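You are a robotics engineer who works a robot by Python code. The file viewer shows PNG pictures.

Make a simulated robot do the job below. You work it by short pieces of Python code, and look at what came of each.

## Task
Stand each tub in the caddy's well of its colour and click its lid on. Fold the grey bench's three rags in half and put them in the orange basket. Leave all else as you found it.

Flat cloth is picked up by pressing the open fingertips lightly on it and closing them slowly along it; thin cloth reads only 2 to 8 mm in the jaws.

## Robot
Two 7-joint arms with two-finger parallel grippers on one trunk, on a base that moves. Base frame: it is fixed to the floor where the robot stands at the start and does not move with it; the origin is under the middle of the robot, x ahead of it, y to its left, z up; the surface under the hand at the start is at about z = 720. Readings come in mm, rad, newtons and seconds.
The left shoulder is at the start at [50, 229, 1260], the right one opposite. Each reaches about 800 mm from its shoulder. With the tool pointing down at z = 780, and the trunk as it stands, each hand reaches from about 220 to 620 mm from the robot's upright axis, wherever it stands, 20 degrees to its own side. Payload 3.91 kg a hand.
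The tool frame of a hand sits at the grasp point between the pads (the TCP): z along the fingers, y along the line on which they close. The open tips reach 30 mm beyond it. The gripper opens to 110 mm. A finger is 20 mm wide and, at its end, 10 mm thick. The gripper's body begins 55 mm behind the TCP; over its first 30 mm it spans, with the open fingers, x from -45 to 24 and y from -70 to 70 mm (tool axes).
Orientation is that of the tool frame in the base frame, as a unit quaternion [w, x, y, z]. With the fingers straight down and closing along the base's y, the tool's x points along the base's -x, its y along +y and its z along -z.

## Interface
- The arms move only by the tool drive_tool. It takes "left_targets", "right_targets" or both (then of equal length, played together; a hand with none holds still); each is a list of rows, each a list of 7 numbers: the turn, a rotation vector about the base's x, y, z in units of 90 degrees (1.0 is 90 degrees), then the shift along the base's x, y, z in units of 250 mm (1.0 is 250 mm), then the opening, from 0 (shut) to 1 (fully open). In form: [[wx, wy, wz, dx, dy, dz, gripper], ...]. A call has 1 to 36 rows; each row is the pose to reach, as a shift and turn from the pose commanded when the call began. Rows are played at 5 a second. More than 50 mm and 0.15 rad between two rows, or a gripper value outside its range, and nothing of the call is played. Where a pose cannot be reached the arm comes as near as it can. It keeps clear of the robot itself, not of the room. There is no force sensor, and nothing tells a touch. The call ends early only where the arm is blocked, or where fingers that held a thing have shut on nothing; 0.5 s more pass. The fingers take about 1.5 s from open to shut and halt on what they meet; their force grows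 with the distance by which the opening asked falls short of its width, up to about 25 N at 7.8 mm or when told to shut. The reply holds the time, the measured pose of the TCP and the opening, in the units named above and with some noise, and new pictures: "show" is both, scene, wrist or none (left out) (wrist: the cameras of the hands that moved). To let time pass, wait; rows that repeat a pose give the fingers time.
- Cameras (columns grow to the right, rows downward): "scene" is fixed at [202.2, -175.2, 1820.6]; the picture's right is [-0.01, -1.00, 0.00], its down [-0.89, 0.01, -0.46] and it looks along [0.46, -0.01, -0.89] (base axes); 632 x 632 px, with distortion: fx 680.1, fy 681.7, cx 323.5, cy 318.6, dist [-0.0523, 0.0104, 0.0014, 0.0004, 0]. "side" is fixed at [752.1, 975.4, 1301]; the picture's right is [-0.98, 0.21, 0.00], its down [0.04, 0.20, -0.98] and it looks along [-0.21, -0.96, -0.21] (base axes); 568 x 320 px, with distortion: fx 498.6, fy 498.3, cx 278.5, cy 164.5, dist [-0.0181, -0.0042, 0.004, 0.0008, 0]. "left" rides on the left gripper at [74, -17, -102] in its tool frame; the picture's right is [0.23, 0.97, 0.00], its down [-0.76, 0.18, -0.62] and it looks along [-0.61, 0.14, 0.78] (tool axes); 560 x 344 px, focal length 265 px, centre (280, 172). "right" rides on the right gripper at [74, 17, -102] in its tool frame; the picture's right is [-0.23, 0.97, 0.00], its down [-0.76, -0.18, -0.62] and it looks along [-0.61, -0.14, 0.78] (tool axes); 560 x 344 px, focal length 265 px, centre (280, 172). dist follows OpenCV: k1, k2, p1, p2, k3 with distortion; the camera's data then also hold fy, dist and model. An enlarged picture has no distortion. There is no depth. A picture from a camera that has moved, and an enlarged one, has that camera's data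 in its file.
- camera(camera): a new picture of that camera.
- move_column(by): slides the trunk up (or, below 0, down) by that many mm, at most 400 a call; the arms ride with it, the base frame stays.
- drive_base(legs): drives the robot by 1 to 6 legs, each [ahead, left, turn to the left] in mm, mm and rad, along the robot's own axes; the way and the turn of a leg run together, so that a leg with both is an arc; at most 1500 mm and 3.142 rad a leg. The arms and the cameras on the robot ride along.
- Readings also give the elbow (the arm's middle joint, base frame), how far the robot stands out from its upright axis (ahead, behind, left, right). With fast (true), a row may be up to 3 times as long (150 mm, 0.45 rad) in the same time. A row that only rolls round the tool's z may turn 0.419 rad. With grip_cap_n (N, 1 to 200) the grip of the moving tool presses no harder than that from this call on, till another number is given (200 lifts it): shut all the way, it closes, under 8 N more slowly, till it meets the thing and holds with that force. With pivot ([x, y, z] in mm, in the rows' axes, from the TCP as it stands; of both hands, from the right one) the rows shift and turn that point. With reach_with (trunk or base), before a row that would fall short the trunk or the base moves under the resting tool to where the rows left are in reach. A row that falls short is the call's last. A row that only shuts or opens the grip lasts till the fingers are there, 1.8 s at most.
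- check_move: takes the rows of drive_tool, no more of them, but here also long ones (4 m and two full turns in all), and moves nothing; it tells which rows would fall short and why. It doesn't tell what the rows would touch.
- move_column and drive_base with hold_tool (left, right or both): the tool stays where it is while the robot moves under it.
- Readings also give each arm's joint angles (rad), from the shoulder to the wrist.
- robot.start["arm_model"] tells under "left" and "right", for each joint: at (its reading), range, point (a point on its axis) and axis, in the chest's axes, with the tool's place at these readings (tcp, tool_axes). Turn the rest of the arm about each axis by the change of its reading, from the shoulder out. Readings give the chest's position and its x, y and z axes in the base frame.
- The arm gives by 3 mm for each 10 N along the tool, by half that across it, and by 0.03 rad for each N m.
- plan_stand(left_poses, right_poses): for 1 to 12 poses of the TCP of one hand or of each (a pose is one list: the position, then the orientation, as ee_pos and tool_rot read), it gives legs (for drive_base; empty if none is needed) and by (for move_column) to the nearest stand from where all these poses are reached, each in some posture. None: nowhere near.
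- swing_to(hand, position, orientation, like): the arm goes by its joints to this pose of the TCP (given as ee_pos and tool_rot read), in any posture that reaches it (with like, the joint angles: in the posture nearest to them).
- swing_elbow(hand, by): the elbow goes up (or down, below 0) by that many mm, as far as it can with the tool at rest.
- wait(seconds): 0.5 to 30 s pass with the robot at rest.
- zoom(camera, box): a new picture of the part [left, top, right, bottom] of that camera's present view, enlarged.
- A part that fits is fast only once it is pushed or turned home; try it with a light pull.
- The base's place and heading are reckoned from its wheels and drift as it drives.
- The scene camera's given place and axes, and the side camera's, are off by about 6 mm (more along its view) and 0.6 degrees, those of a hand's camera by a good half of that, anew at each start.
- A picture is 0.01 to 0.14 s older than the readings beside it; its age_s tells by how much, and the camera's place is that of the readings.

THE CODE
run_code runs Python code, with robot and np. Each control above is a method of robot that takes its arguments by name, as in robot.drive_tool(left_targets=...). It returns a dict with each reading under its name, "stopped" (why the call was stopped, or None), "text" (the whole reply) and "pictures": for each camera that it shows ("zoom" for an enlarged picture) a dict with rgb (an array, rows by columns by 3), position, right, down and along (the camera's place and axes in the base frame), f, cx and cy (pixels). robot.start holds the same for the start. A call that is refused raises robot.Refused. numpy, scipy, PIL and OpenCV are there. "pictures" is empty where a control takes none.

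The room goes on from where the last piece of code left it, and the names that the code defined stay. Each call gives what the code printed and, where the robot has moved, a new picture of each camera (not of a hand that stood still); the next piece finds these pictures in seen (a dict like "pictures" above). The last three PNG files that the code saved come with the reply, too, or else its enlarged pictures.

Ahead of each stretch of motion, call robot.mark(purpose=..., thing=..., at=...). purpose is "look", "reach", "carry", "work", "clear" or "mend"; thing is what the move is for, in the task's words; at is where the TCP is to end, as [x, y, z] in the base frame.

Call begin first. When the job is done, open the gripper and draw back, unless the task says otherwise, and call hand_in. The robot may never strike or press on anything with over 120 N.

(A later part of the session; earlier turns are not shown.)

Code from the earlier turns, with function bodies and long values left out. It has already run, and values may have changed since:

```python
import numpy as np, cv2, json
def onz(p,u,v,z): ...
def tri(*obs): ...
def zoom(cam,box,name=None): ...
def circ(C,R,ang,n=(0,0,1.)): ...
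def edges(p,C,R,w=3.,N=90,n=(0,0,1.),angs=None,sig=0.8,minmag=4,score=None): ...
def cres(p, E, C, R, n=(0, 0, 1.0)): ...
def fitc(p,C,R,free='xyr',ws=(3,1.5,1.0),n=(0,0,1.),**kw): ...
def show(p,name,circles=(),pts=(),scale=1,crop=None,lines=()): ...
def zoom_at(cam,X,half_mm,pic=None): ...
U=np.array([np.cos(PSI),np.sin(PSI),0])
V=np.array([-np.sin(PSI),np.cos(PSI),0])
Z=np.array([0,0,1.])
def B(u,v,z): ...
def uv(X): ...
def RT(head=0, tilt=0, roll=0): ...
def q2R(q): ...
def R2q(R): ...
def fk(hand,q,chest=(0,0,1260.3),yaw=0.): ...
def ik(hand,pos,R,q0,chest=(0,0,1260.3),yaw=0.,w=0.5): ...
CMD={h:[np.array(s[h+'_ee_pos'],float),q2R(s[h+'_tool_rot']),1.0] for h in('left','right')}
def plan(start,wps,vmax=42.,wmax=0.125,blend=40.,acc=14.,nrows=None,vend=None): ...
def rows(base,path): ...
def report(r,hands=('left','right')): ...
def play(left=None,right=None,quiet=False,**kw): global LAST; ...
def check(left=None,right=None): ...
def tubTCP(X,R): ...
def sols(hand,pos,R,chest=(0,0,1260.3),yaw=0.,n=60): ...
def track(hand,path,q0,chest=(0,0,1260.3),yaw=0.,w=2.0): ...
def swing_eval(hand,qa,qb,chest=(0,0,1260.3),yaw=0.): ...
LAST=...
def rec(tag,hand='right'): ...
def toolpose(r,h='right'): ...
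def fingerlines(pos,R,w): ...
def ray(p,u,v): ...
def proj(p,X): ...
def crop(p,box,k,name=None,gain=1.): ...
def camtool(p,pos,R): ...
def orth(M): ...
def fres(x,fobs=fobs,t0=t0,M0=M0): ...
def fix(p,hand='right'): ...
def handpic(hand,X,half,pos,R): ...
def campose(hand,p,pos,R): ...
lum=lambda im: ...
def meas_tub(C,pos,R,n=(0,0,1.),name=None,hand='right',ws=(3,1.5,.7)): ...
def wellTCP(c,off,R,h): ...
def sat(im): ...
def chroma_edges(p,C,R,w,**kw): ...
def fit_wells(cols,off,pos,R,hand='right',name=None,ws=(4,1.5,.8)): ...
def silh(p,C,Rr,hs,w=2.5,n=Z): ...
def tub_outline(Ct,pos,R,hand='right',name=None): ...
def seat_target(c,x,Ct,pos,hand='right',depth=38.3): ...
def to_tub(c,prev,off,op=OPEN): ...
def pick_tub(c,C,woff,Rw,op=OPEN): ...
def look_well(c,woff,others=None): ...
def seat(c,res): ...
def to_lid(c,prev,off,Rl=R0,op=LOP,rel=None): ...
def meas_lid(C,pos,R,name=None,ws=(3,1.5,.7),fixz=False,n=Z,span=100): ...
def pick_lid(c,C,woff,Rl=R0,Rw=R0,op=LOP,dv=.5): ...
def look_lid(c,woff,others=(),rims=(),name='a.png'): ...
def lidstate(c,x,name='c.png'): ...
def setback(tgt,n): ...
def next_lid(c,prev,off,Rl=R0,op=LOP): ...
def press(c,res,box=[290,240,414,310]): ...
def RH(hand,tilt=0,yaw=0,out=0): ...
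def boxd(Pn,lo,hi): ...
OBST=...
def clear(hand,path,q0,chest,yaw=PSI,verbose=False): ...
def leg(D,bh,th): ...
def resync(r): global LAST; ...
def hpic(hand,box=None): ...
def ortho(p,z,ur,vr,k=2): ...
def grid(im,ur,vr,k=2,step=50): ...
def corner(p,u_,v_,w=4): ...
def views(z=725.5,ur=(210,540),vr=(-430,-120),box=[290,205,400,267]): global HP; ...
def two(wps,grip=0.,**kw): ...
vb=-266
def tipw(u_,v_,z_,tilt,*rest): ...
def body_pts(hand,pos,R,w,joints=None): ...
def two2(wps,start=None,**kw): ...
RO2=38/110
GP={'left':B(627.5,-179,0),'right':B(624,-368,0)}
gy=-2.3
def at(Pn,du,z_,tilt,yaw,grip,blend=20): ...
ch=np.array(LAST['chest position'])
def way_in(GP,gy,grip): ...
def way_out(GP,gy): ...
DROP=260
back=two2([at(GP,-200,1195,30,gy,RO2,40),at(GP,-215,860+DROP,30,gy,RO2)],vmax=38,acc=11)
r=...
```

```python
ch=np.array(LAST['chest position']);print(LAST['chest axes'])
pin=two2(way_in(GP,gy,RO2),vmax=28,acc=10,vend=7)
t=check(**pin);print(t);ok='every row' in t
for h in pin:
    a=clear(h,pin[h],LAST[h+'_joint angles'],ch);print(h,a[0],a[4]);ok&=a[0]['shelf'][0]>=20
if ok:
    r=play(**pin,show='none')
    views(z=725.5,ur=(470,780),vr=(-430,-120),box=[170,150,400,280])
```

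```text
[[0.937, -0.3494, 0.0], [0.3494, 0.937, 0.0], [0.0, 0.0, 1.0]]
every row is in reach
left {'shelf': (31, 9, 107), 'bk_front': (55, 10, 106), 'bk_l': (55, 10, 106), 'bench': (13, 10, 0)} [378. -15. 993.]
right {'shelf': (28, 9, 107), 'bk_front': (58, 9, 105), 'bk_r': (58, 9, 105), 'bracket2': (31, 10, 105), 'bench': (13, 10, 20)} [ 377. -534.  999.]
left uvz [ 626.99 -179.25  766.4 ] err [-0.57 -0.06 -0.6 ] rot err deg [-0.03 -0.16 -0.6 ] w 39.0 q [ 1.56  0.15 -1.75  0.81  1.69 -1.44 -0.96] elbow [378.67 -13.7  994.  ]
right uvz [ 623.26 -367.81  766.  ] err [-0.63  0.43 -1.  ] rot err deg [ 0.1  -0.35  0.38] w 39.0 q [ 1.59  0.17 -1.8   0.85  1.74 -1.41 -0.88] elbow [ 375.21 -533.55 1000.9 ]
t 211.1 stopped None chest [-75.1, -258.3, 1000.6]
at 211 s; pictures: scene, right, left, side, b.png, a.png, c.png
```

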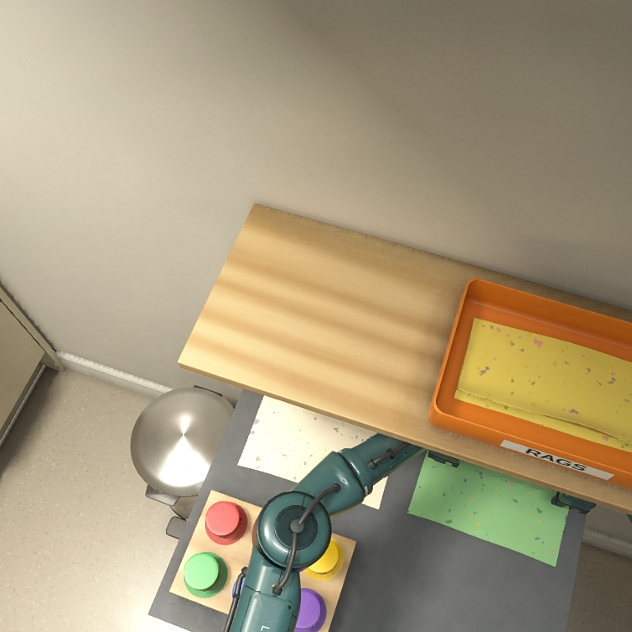

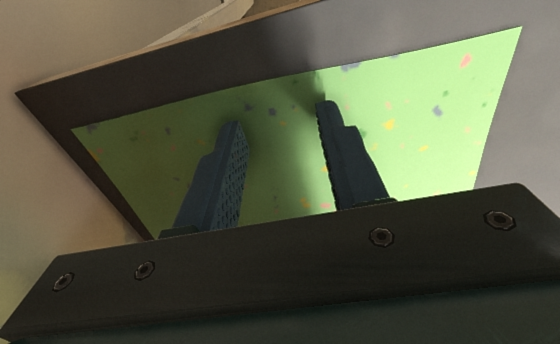

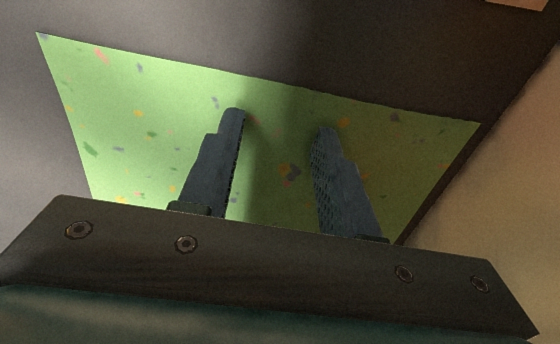

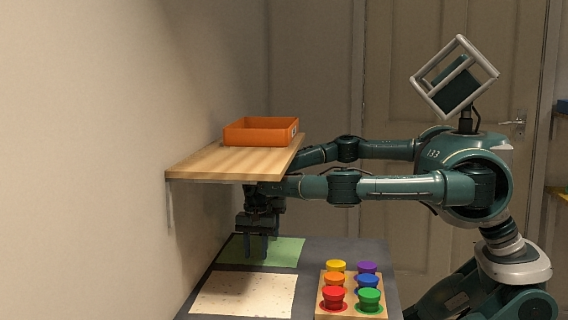

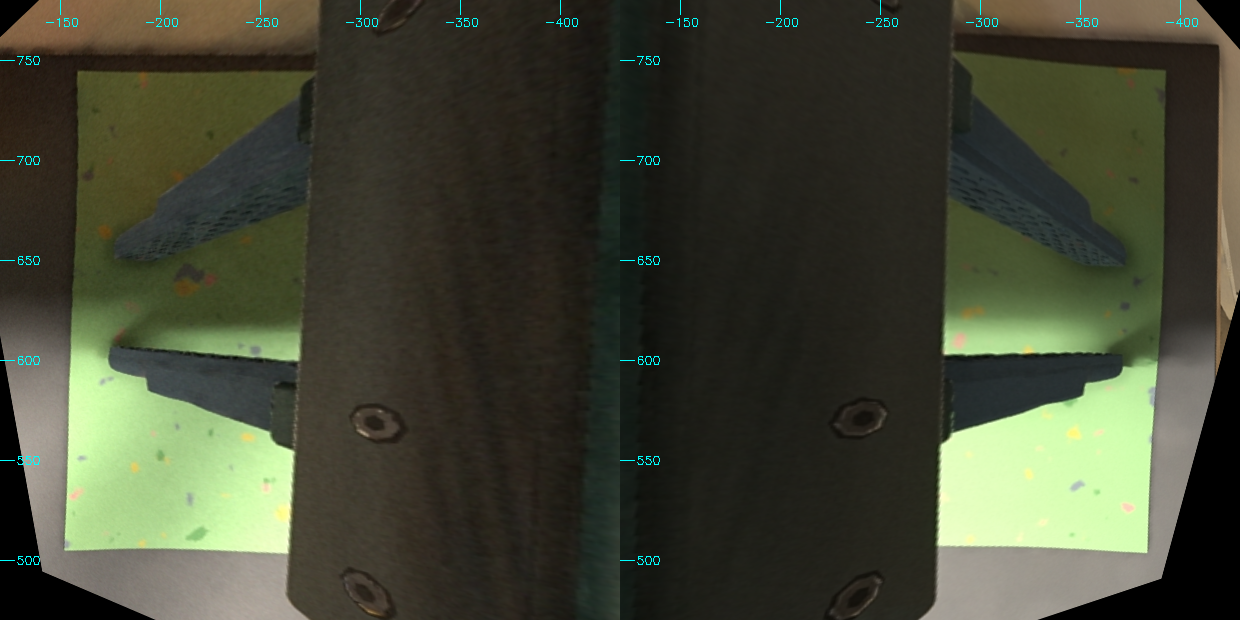

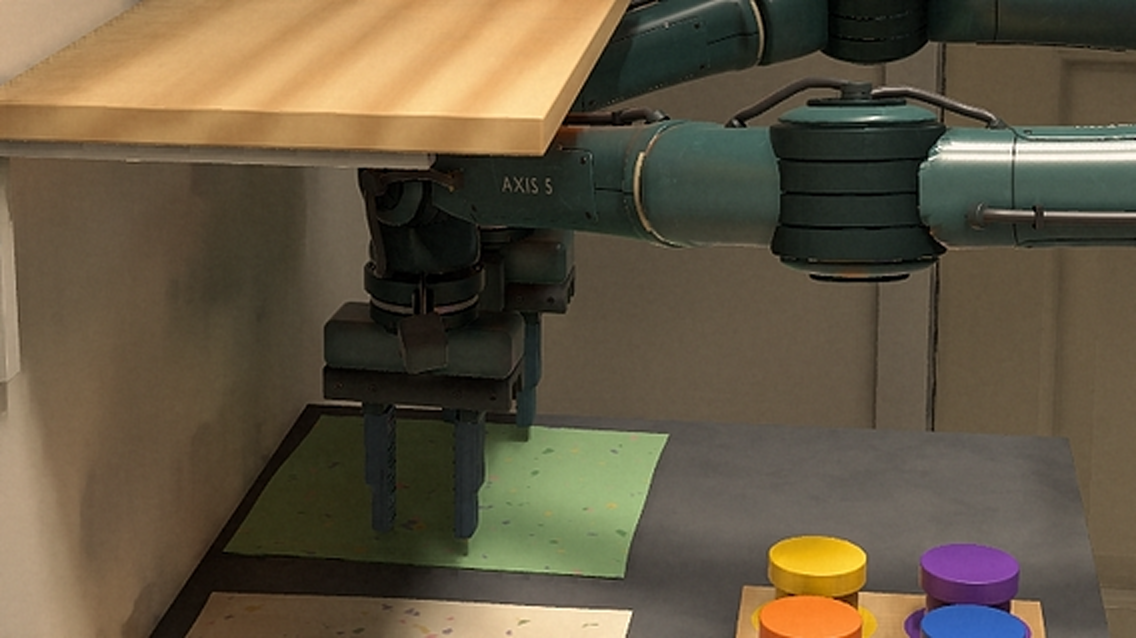

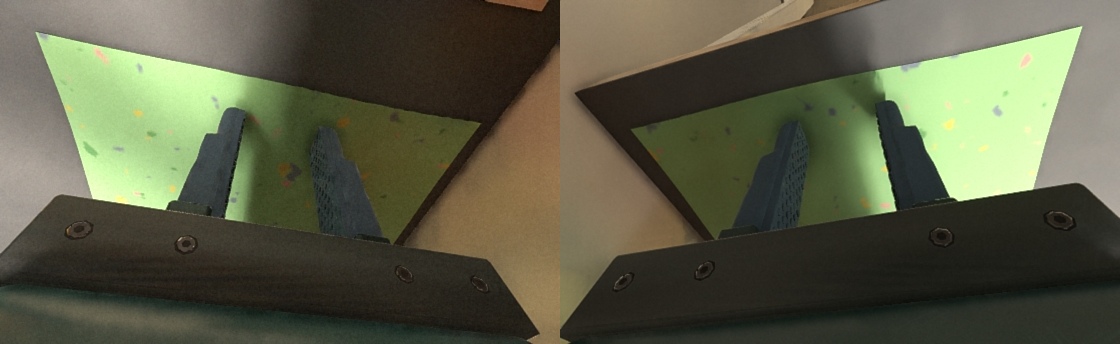

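```python
GP={'left':B(625.3,-180,0),'right':B(625.7,-365.5,0)}
PIN={'left':GP['left']+752.6*Z,'right':GP['right']+753.2*Z}
r=play(**{h:[[PIN[h]+k*Z,RH(h,0,gy),RO2] for k in(8,3,0)] for h in PIN},show='none')
```

```text
left uvz [ 624.88 -179.59  754.6 ] err [-0.26  0.53  2.  ] rot err deg [ 0.06  0.32 -0.6 ] w 36.3 q [ 1.54  0.15 -1.75  0.8   1.68 -1.42 -0.97] elbow [379.14 -14.7  987.1 ]
right uvz [ 625.97 -365.33  756.  ] err [0.32 0.07 2.8 ] rot err deg [-0.06 -0.32  0.23] w 36.6 q [ 1.56  0.15 -1.8   0.8   1.73 -1.4  -0.9 ] elbow [ 375.66 -526.04  993.  ]
t 212.3 stopped None chest [-76.5, -258.3, 1000.6]
at 212 s; pictures: scene, right, left, side
```

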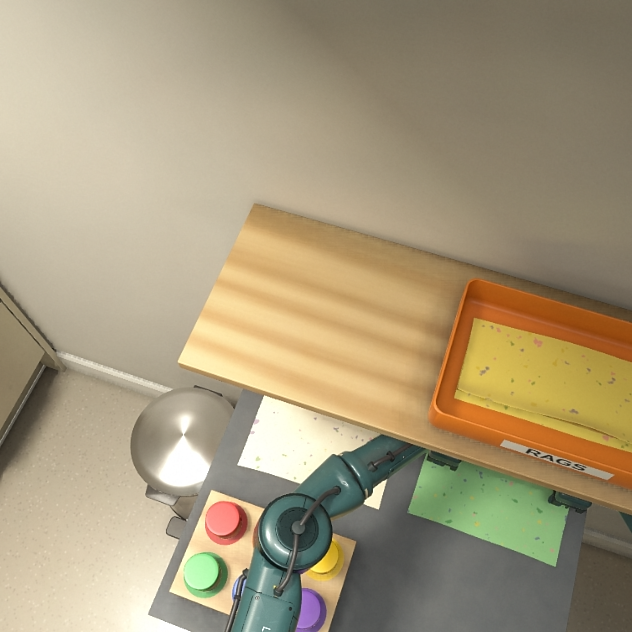

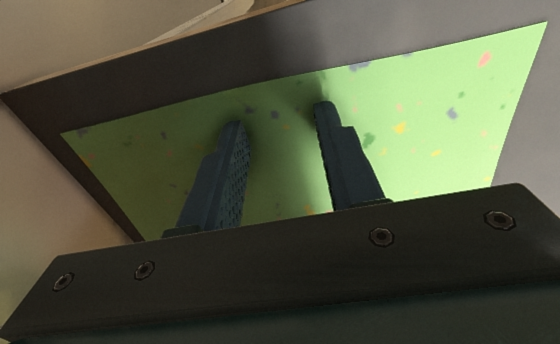

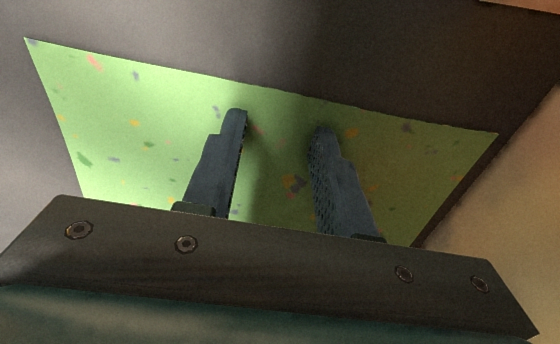

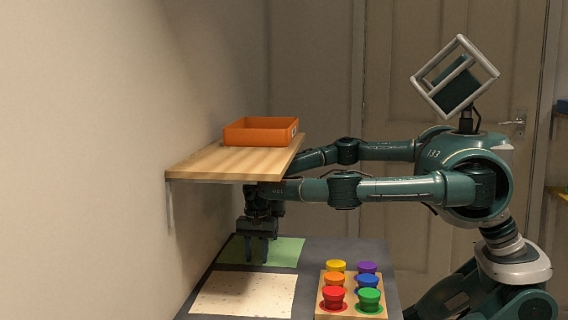

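```python
PIN['right']=PIN['right']+.5*Z
robot.mark(purpose='work',thing='green rag, pinched up along its middle line',at=list(map(float,PIN['right'])))
r=play(**{h:[[PIN[h],RH(h,0,gy),w/110] for w in(32,27,22,17,12,0)] for h in PIN},show='none')
views(z=725.5,ur=(470,780),vr=(-430,-120),box=[200,200,330,273])
```

```text
left uvz [ 624.51 -180.05  754.5 ] err [-0.76  0.23  1.9 ] rot err deg [ 0.1   0.06 -0.19] w 0.0 q [ 1.54  0.15 -1.75  0.81  1.67 -1.42 -0.95] elbow [379.14 -14.7  987.1 ]
right uvz [ 625.55 -365.06  755.9 ] err [0.02 0.47 2.2 ] rot err deg [ 0.16 -0.44  0.07] w 2.7 q [ 1.56  0.15 -1.8   0.81  1.73 -1.39 -0.89] elbow [ 376.1  -526.94  993.  ]
t 219.5 stopped None chest [-76.4, -258.3, 1000.4]
at 220 s; pictures: scene, right, left, side, b.png, a.png, c.png
```

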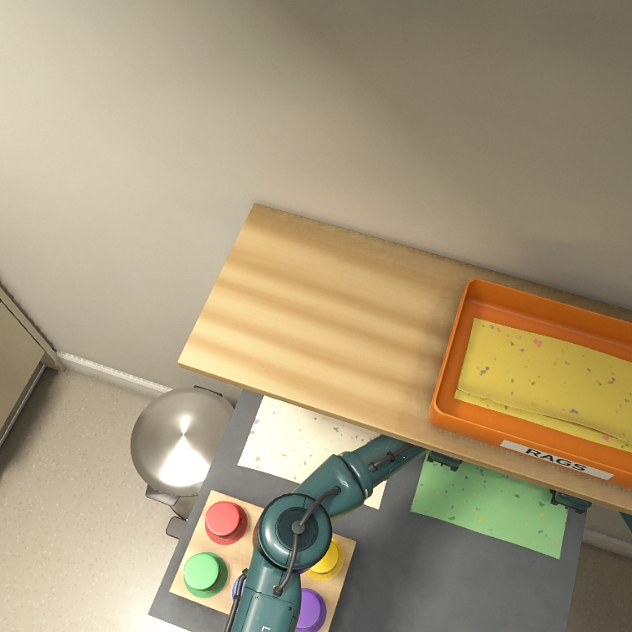

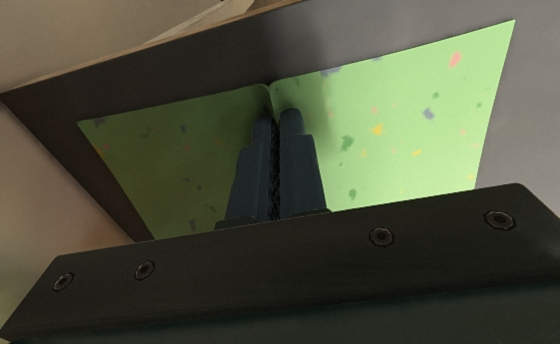

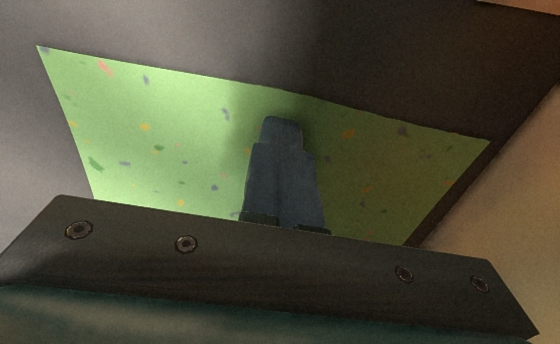

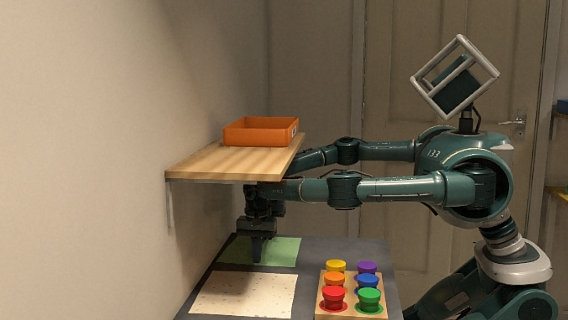

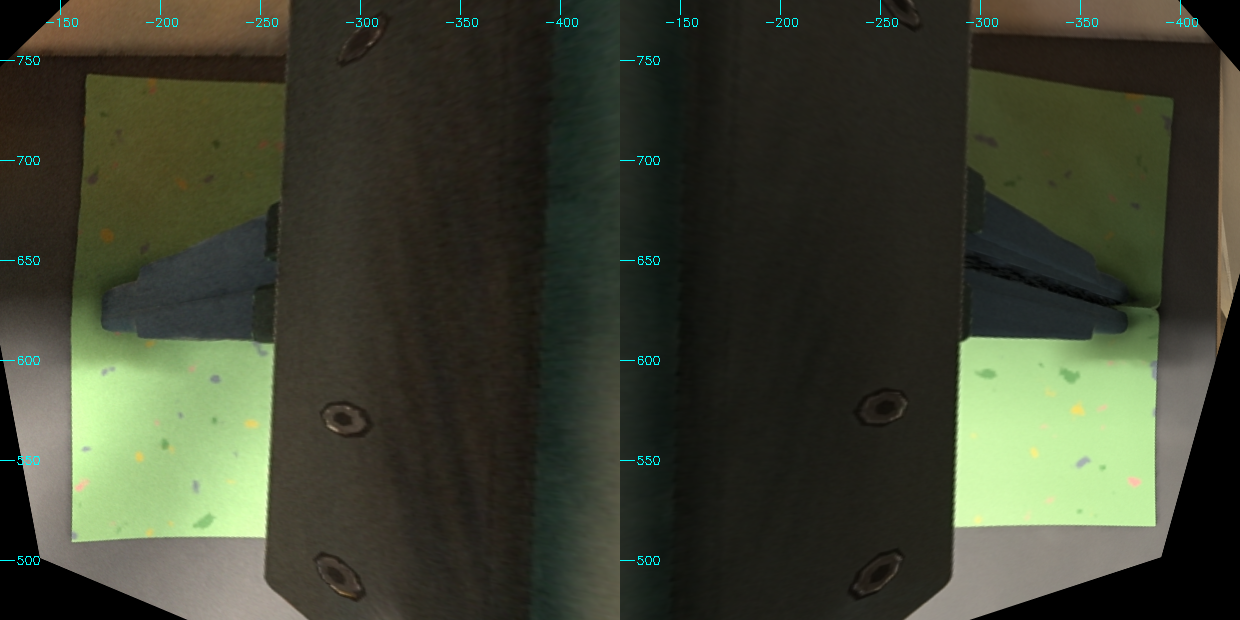

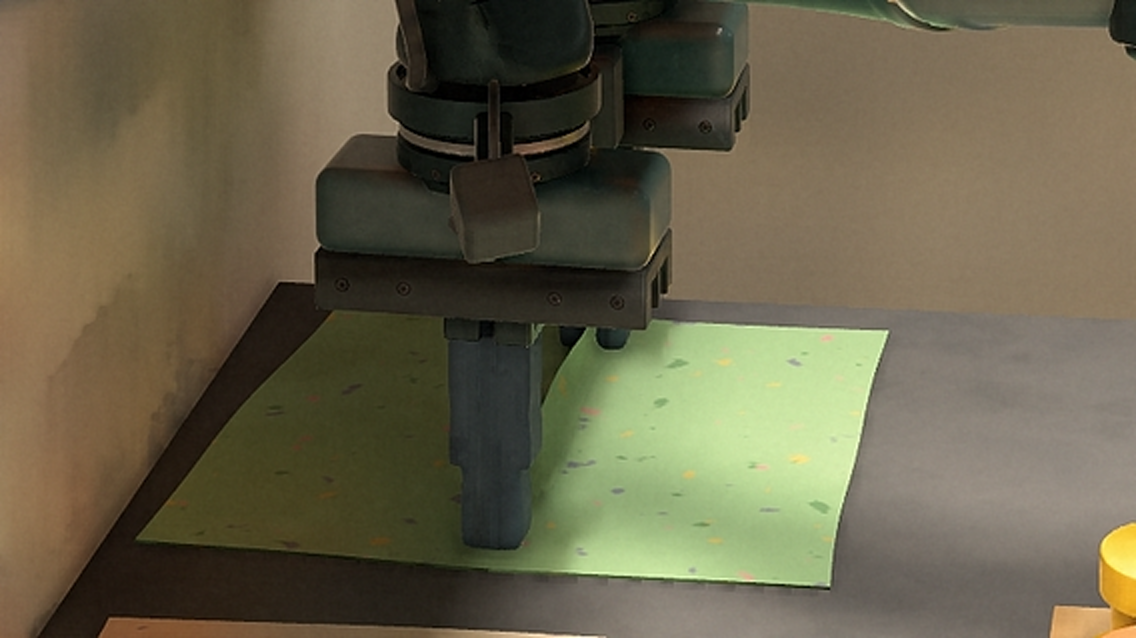

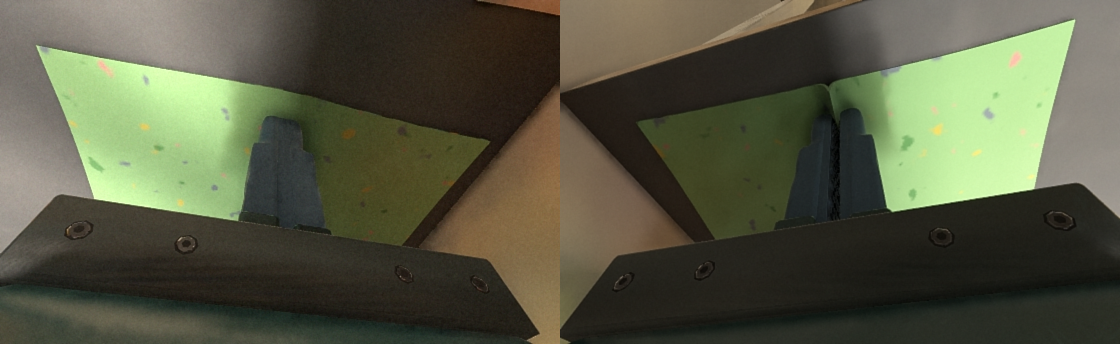

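```python
GP['left']=B(626.3,-181,0);PIN['left']=GP['left']+751.8*Z;Rl=RH('left',0,gy)
robot.mark(purpose='mend',thing='green rag, left pinch taken anew',at=list(map(float,PIN['left'])))
w0=48/110
pth=[[PIN['left']+6*Z,Rl,0],[PIN['left']+12*Z,Rl,0],[PIN['left']+13*Z,Rl,.2],[PIN['left']+13*Z,Rl,w0],[PIN['left']+13*Z,Rl,w0],[PIN['left']+8*Z,Rl,w0],[PIN['left']+3*Z,Rl,w0],[PIN['left'],Rl,w0]]
r=play(left=pth,show='none')
r=play(left=[[PIN['left'],Rl,w/110] for w in(44,39,34,29)],show='none')
views(z=725.5,ur=(470,780),vr=(-430,-120),box=[200,200,330,273])
```

```text
left uvz [ 625.51 -180.75  754.5 ] err [-0.65  0.51  2.7 ] rot err deg [ 0.25  0.03 -0.19] w 48.0 q [ 1.53  0.14 -1.74  0.8   1.66 -1.43 -0.96] elbow [378.67 -16.9  986.1 ]
t 221.9 stopped None chest [-76.3, -258.3, 1000.6]
left uvz [ 625.04 -180.92  754.5 ] err [-1.15  0.51  2.7 ] rot err deg [ 0.03  0.16 -0.28] w 29.1 q [ 1.53  0.15 -1.73  0.8   1.67 -1.43 -0.96] elbow [378.48 -15.79 986.  ]
t 223.5 stopped None chest [-76.4, -258.3, 1000.4]
at 224 s; pictures: scene, left, side, b.png, a.png, c.png
```

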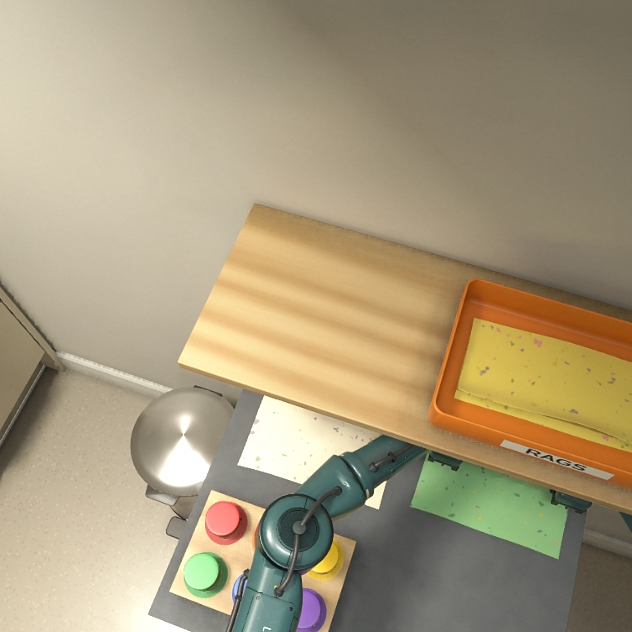

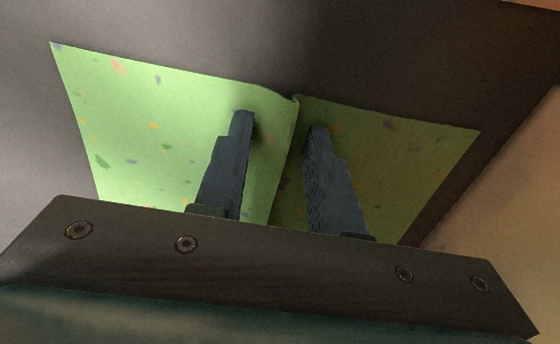

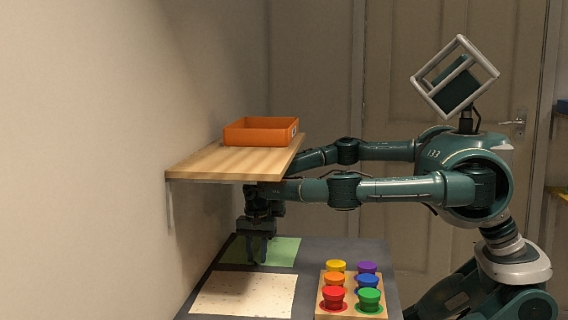

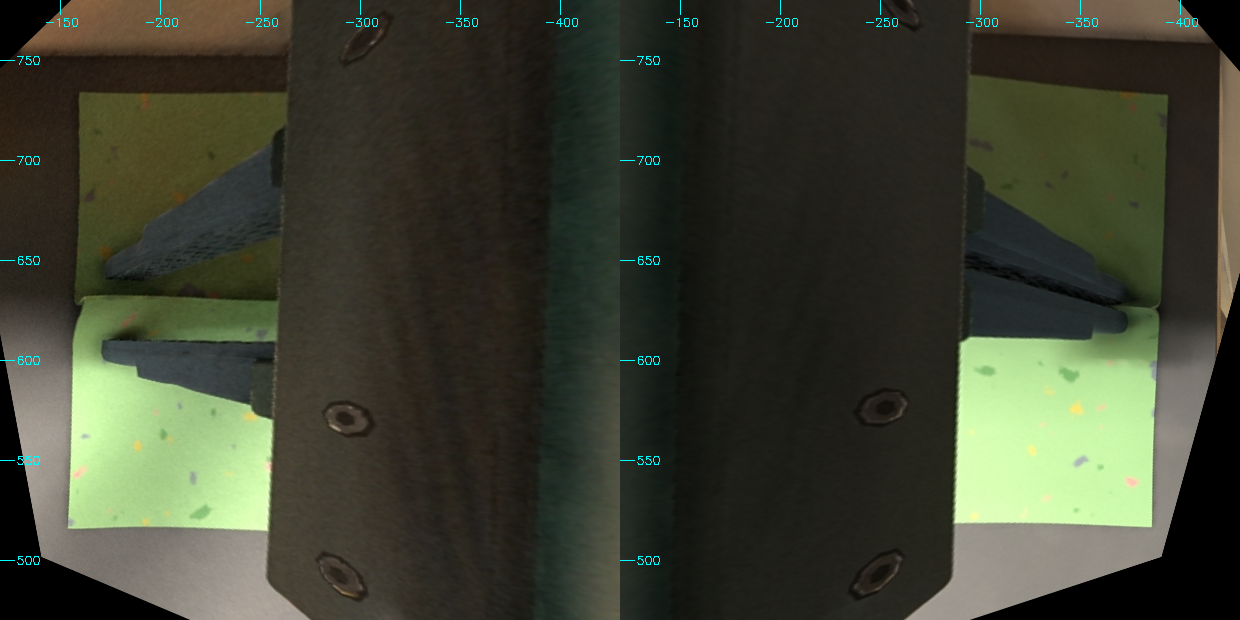

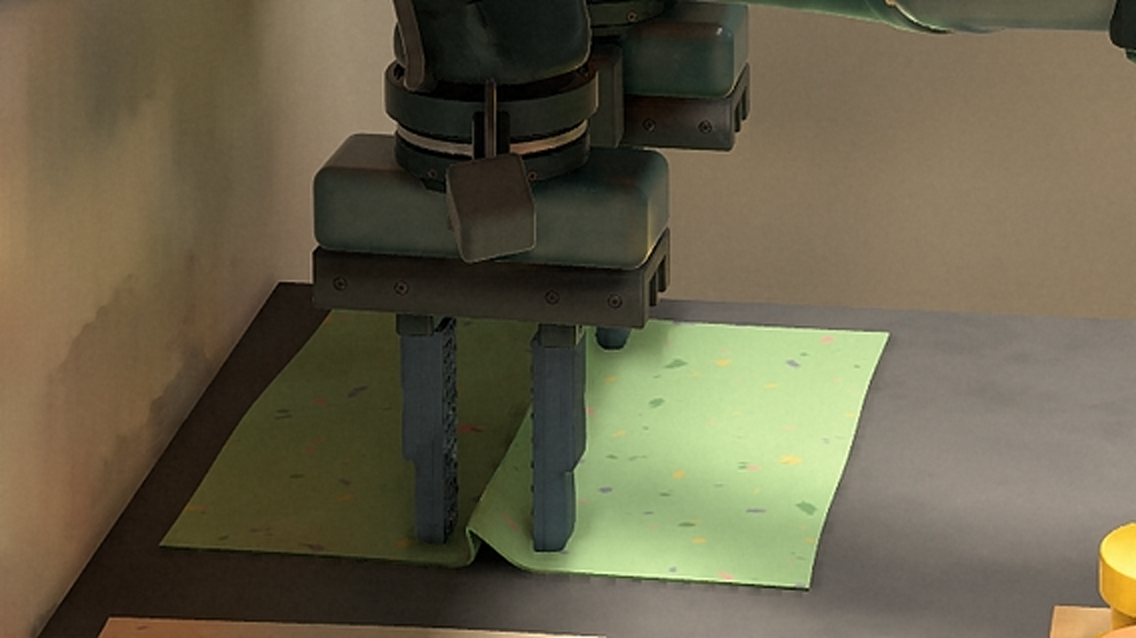

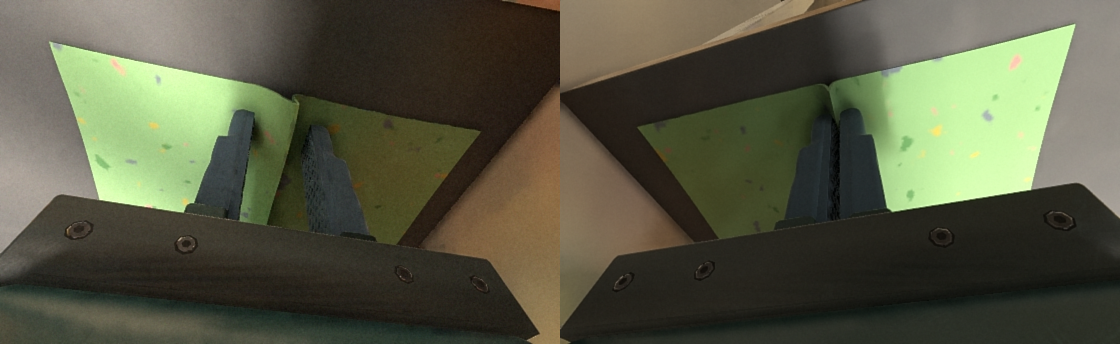

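```python
r=play(left=[[PIN['left'],Rl,w/110] for w in(24,18,12,0)],show='none');report(r)
views(z=725.5,ur=(470,780),vr=(-430,-120),box=[200,200,330,273])
```

```text
left uvz [ 625.24 -181.16  754.5 ] err [-1.05  0.21  2.7 ] rot err deg [ 0.25  0.03 -0.51] w 7.8 q [ 1.53  0.14 -1.74  0.8   1.66 -1.43 -0.96] elbow [378.92 -16.7  985.9 ]
t 225.3 stopped None chest [-76.4, -258.3, 1000.4]
left uvz [ 625.24 -181.16  754.5 ] err [-1.05  0.21  2.7 ] rot err deg [ 0.25  0.03 -0.51] w 7.8 q [ 1.53  0.14 -1.74  0.8   1.66 -1.43 -0.96] elbow [378.92 -16.7  985.9 ]
right uvz [ 625.55 -365.06  755.9 ] err [0.02 0.47 2.2 ] rot err deg [ 0.16 -0.44 -0.03] w 2.7 q [ 1.56  0.15 -1.8   0.81  1.73 -1.39 -0.89] elbow [ 376.1  -526.94  993.  ]
t 225.3 stopped None chest [-76.4, -258.3, 1000.4]
at 225 s; pictures: scene, left, side, b.png, a.png, c.png
```

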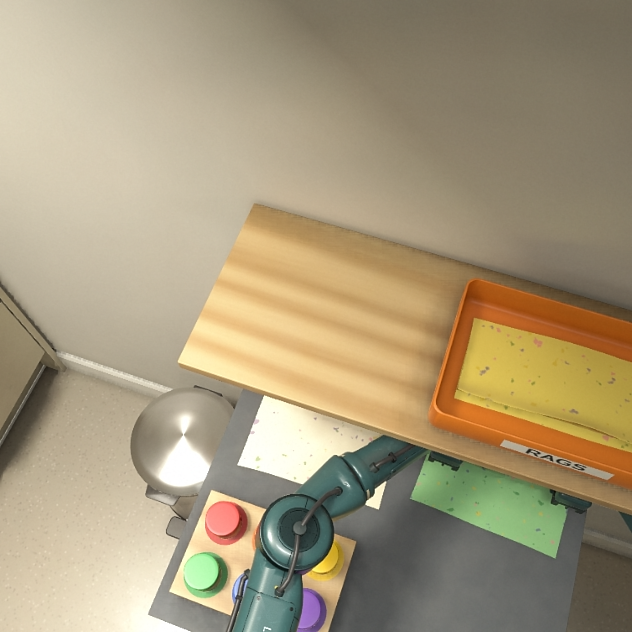

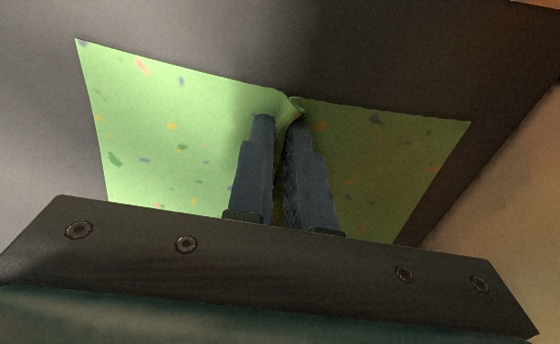

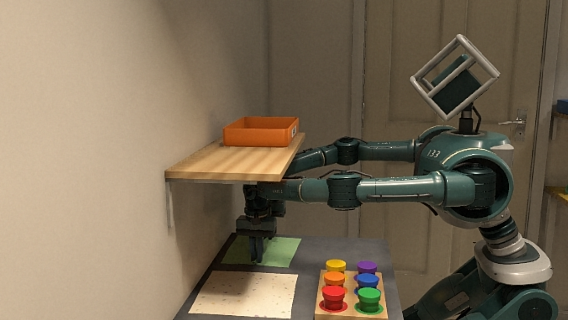

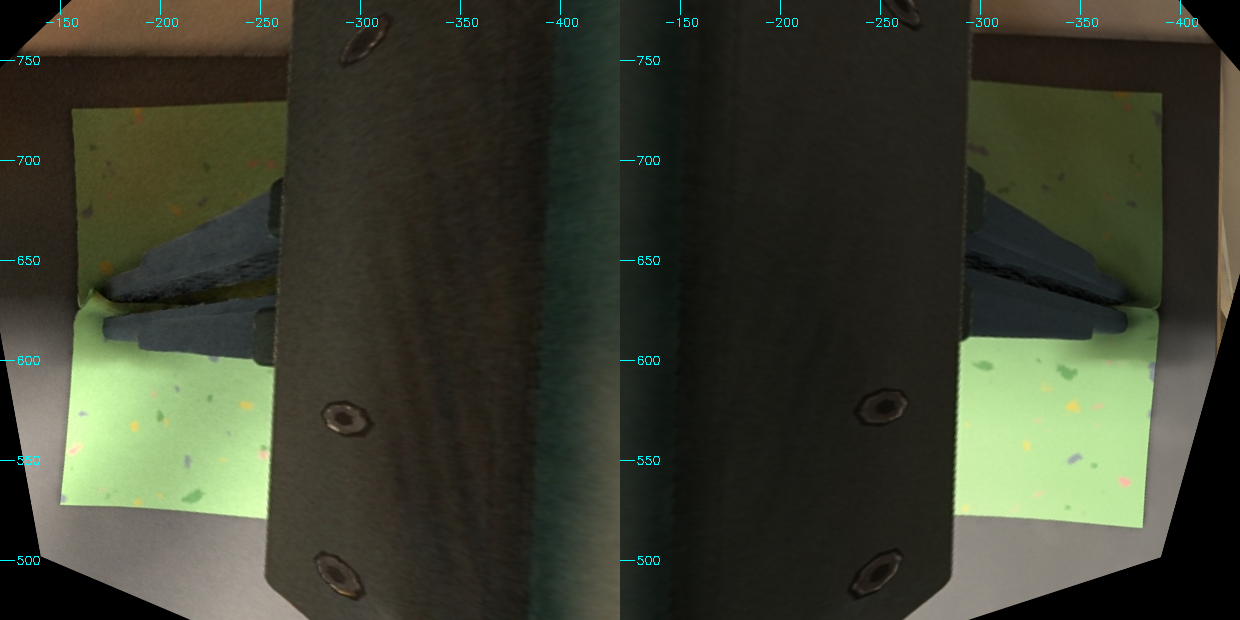

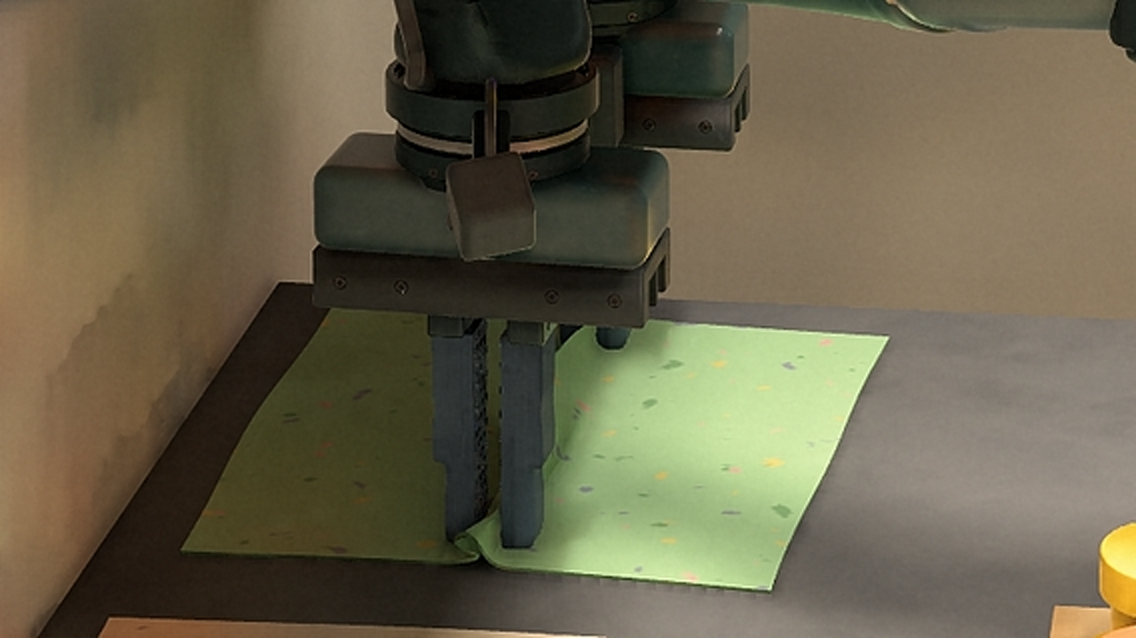

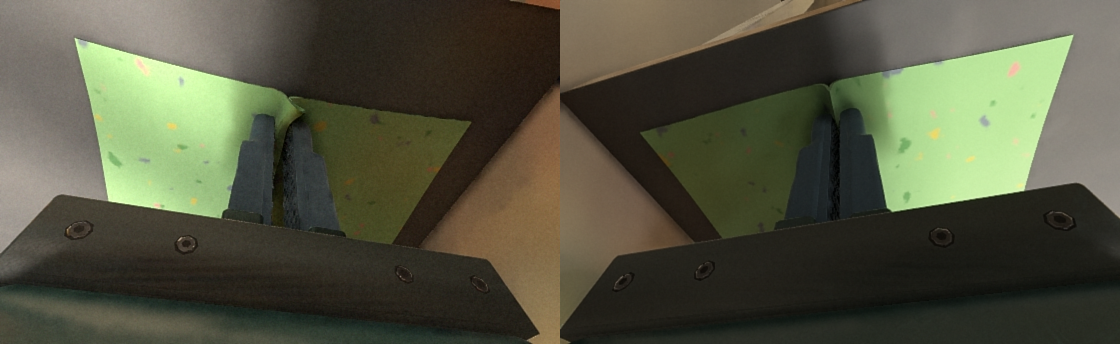

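```python
robot.mark(purpose='work',thing='green rag, lifted by its middle line so that it folds in half',at=list(map(float,GP['right']+B(-212,0,950))))
GPo={'left':GP['left']+B(0,-.5,0),'right':GP['right']+B(0,.5,0)}
pout=two2([at(GPo,-3,777,9,gy,0,8),at(GPo,-20,832,46,gy,0,18),at(GPo,-95,878,50,gy,0,25),at(GPo,-190,908,36,gy,0,25),at(GPo,-208,960,30,gy,0)],vmax=22,acc=6,vend=9)
t=check(**pout);print(len(pout['left']),t);ok='every row' in t
for h in pout:
    a=clear(h,pout[h],LAST[h+'_joint angles'],ch);print(h,a[0],a[4]);ok&=a[0]['shelf'][0]>=18
if ok:
    r=play(**pout,show='none')
    views(z=725.5,ur=(300,610),vr=(-430,-120),box=[250,150,410,240])
```

```text
21 every row is in reach
left {'shelf': (24, 3, 106), 'bk_front': (48, 3, 104), 'bk_l': (48, 3, 104), 'bench': (1, 0, 0)} [ 310.  122. 1109.]
right {'shelf': (19, 3, 106), 'bk_front': (47, 3, 104), 'bk_r': (47, 3, 104), 'bracket2': (28, 3, 103), 'bench': (3, 0, 20)} [ 299. -661. 1129.]
left uvz [ 418.37 -181.26  959.5 ] err [ 0.15  0.2  -0.5 ] rot err deg [-0.1  -0.16 -0.33] w 2.7 q [ 2.08  0.62 -1.63  2.2   1.52 -1.5  -0.03] elbow [ 301.08  122.96 1129.1 ]
right uvz [ 416.85 -365.08  959.5 ] err [-0.82  0.22 -0.5 ] rot err deg [ 0.08 -0.09 -0.03] w 2.4 q [ 2.16  0.61 -1.72  2.19  1.55 -1.47  0.04] elbow [ 287.94 -659.09 1147.  ]
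t 229.9 stopped None chest [-75.3, -258.5, 1000.9]
at 230 s; pictures: scene, right, left, side, b.png, a.png, c.png
```

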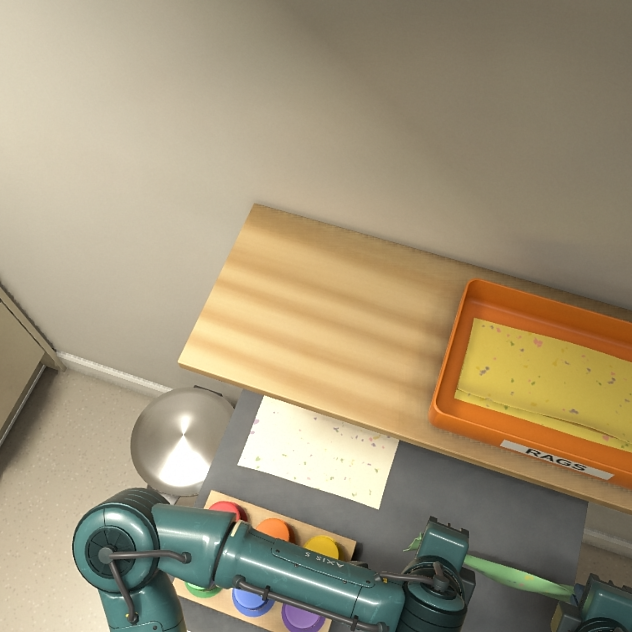

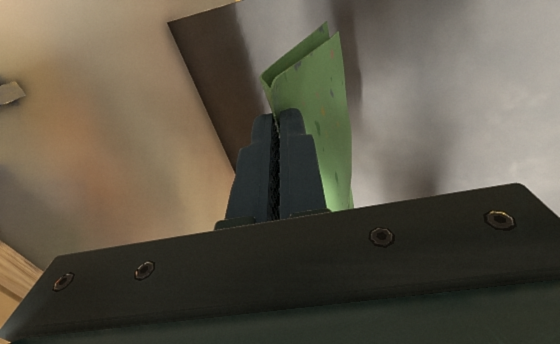

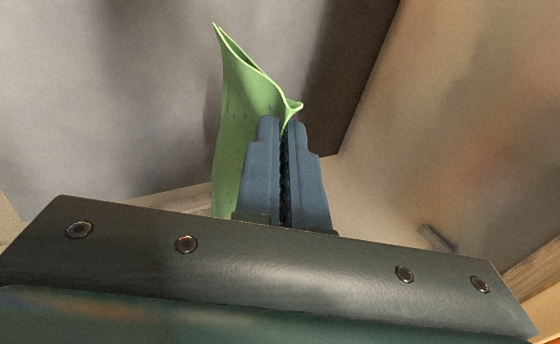

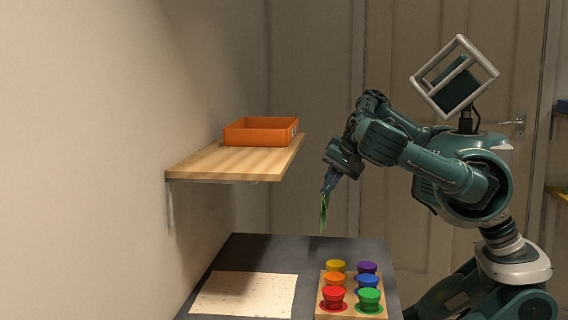

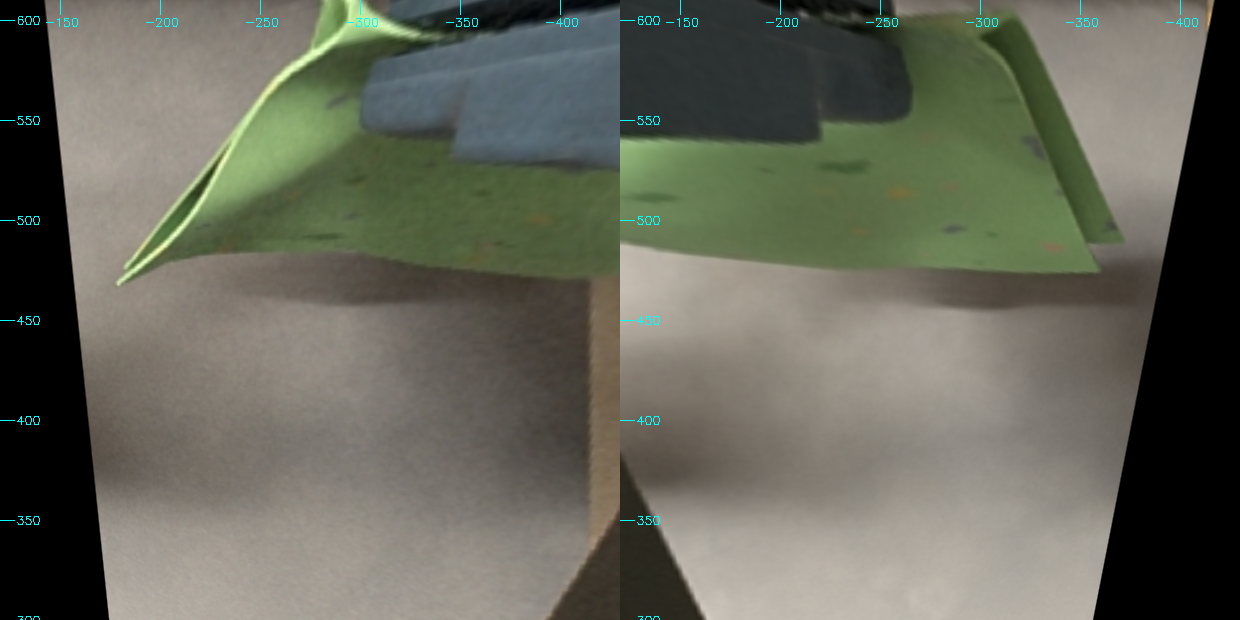

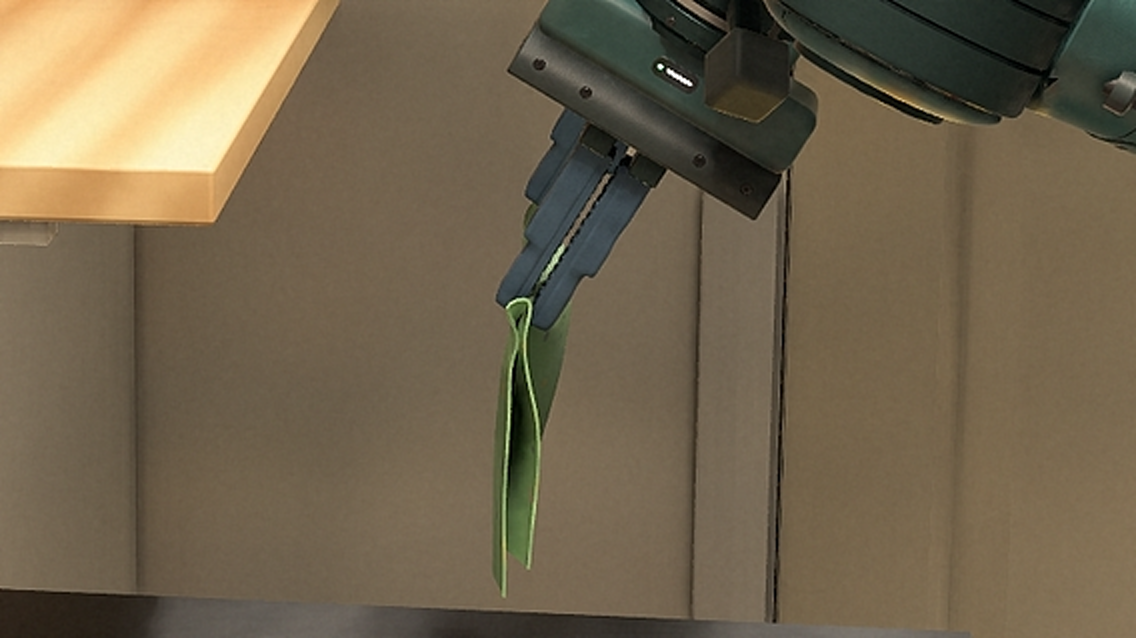

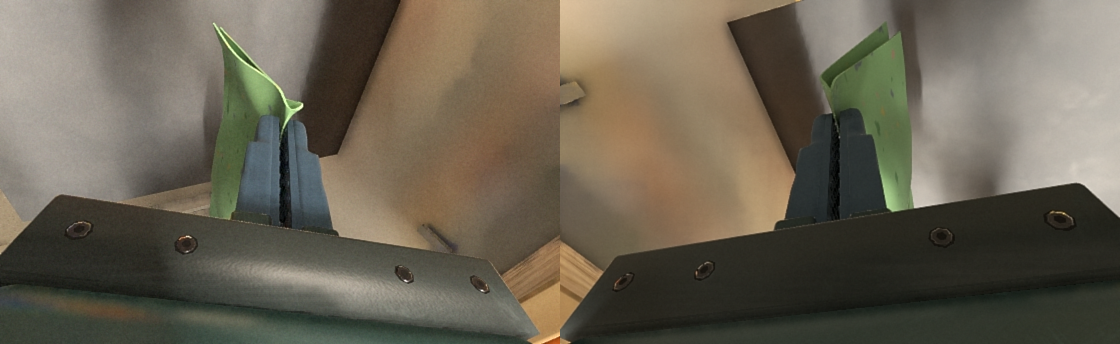

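```python
robot.mark(purpose='carry',thing='folded green rag into the orange basket',at=list(map(float,B(567,-358,1127))))
r=robot.move_column(by=DROP);resync(r);report(r)
ch=np.array(LAST['chest position'])
HOFF={'left':B(0,91.75,0),'right':B(0,-91.75,0)};HYAW=gy
def two(wps,grip=0.,**kw):
    out={}
    for h in('left','right'):
        W=[[B(*w[:3])+HOFF[h],RH(h,w[3],HYAW),(w[5] if len(w)>5 else grip),(w[4] if len(w)>4 else 40.)] for w in wps]
        out[h]=plan(CMD[h],W,**kw);kw=dict(kw,nrows=len(out[h]))
    return out
pp=two([(440,-270,1296,34,45),(645,vb,1285,27)],vmax=32,acc=8,vend=6)
t=check(**pp);print(len(pp['left']),t)
if 'every row' in t and not r['stopped'] and min(r['left_width'],r['right_width'])>1:
    r=play(**pp,show='none')
    views(z=1080,ur=(480,780),vr=(-440,-90),box=[195,55,355,145])
```

```text
base uv [  14.81 -268.03    0.  ] heading vs bench -0.12541016811805597 stands out [430.0, 300.0, 450.0, 450.0] stopped None
left uvz [ 417.94 -181.53 1218.9 ] err [0. 0. 0.] rot err deg [0. 0. 0.] w 2.7 q [ 2.09  0.62 -1.64  2.2   1.52 -1.5  -0.03] elbow [ 300.99  122.92 1388.8 ]
right uvz [ 417.01 -365.23 1218.4 ] err [0. 0. 0.] rot err deg [0. 0. 0.] w 2.4 q [ 2.16  0.61 -1.71  2.19  1.55 -1.47  0.04] elbow [ 289.01 -658.8  1405.8 ]
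t 234.0 stopped None chest [-75.5, -258.4, 1260.8]
14 every row is in reach
left uvz [ 645.58 -174.47 1285.  ] err [ 0.47 -0.4   0.  ] rot err deg [ 0.22 -0.14  0.07] w 2.7 q [ 1.98  0.29 -1.64  1.08  1.57 -1.46 -0.81] elbow [ 347.56   28.26 1379.9 ]
right uvz [ 644.85 -357.25 1285.5 ] err [0.03 0.52 0.5 ] rot err deg [-0.01  0.01  0.1 ] w 2.4 q [ 2.02  0.24 -1.71  1.04  1.62 -1.44 -0.74] elbow [ 343.  -552.9 1391.1]
t 237.3 stopped None chest [-75.6, -258.4, 1259.8]
at 238 s; pictures: scene, right, left, side, b.png, a.png, c.png
```

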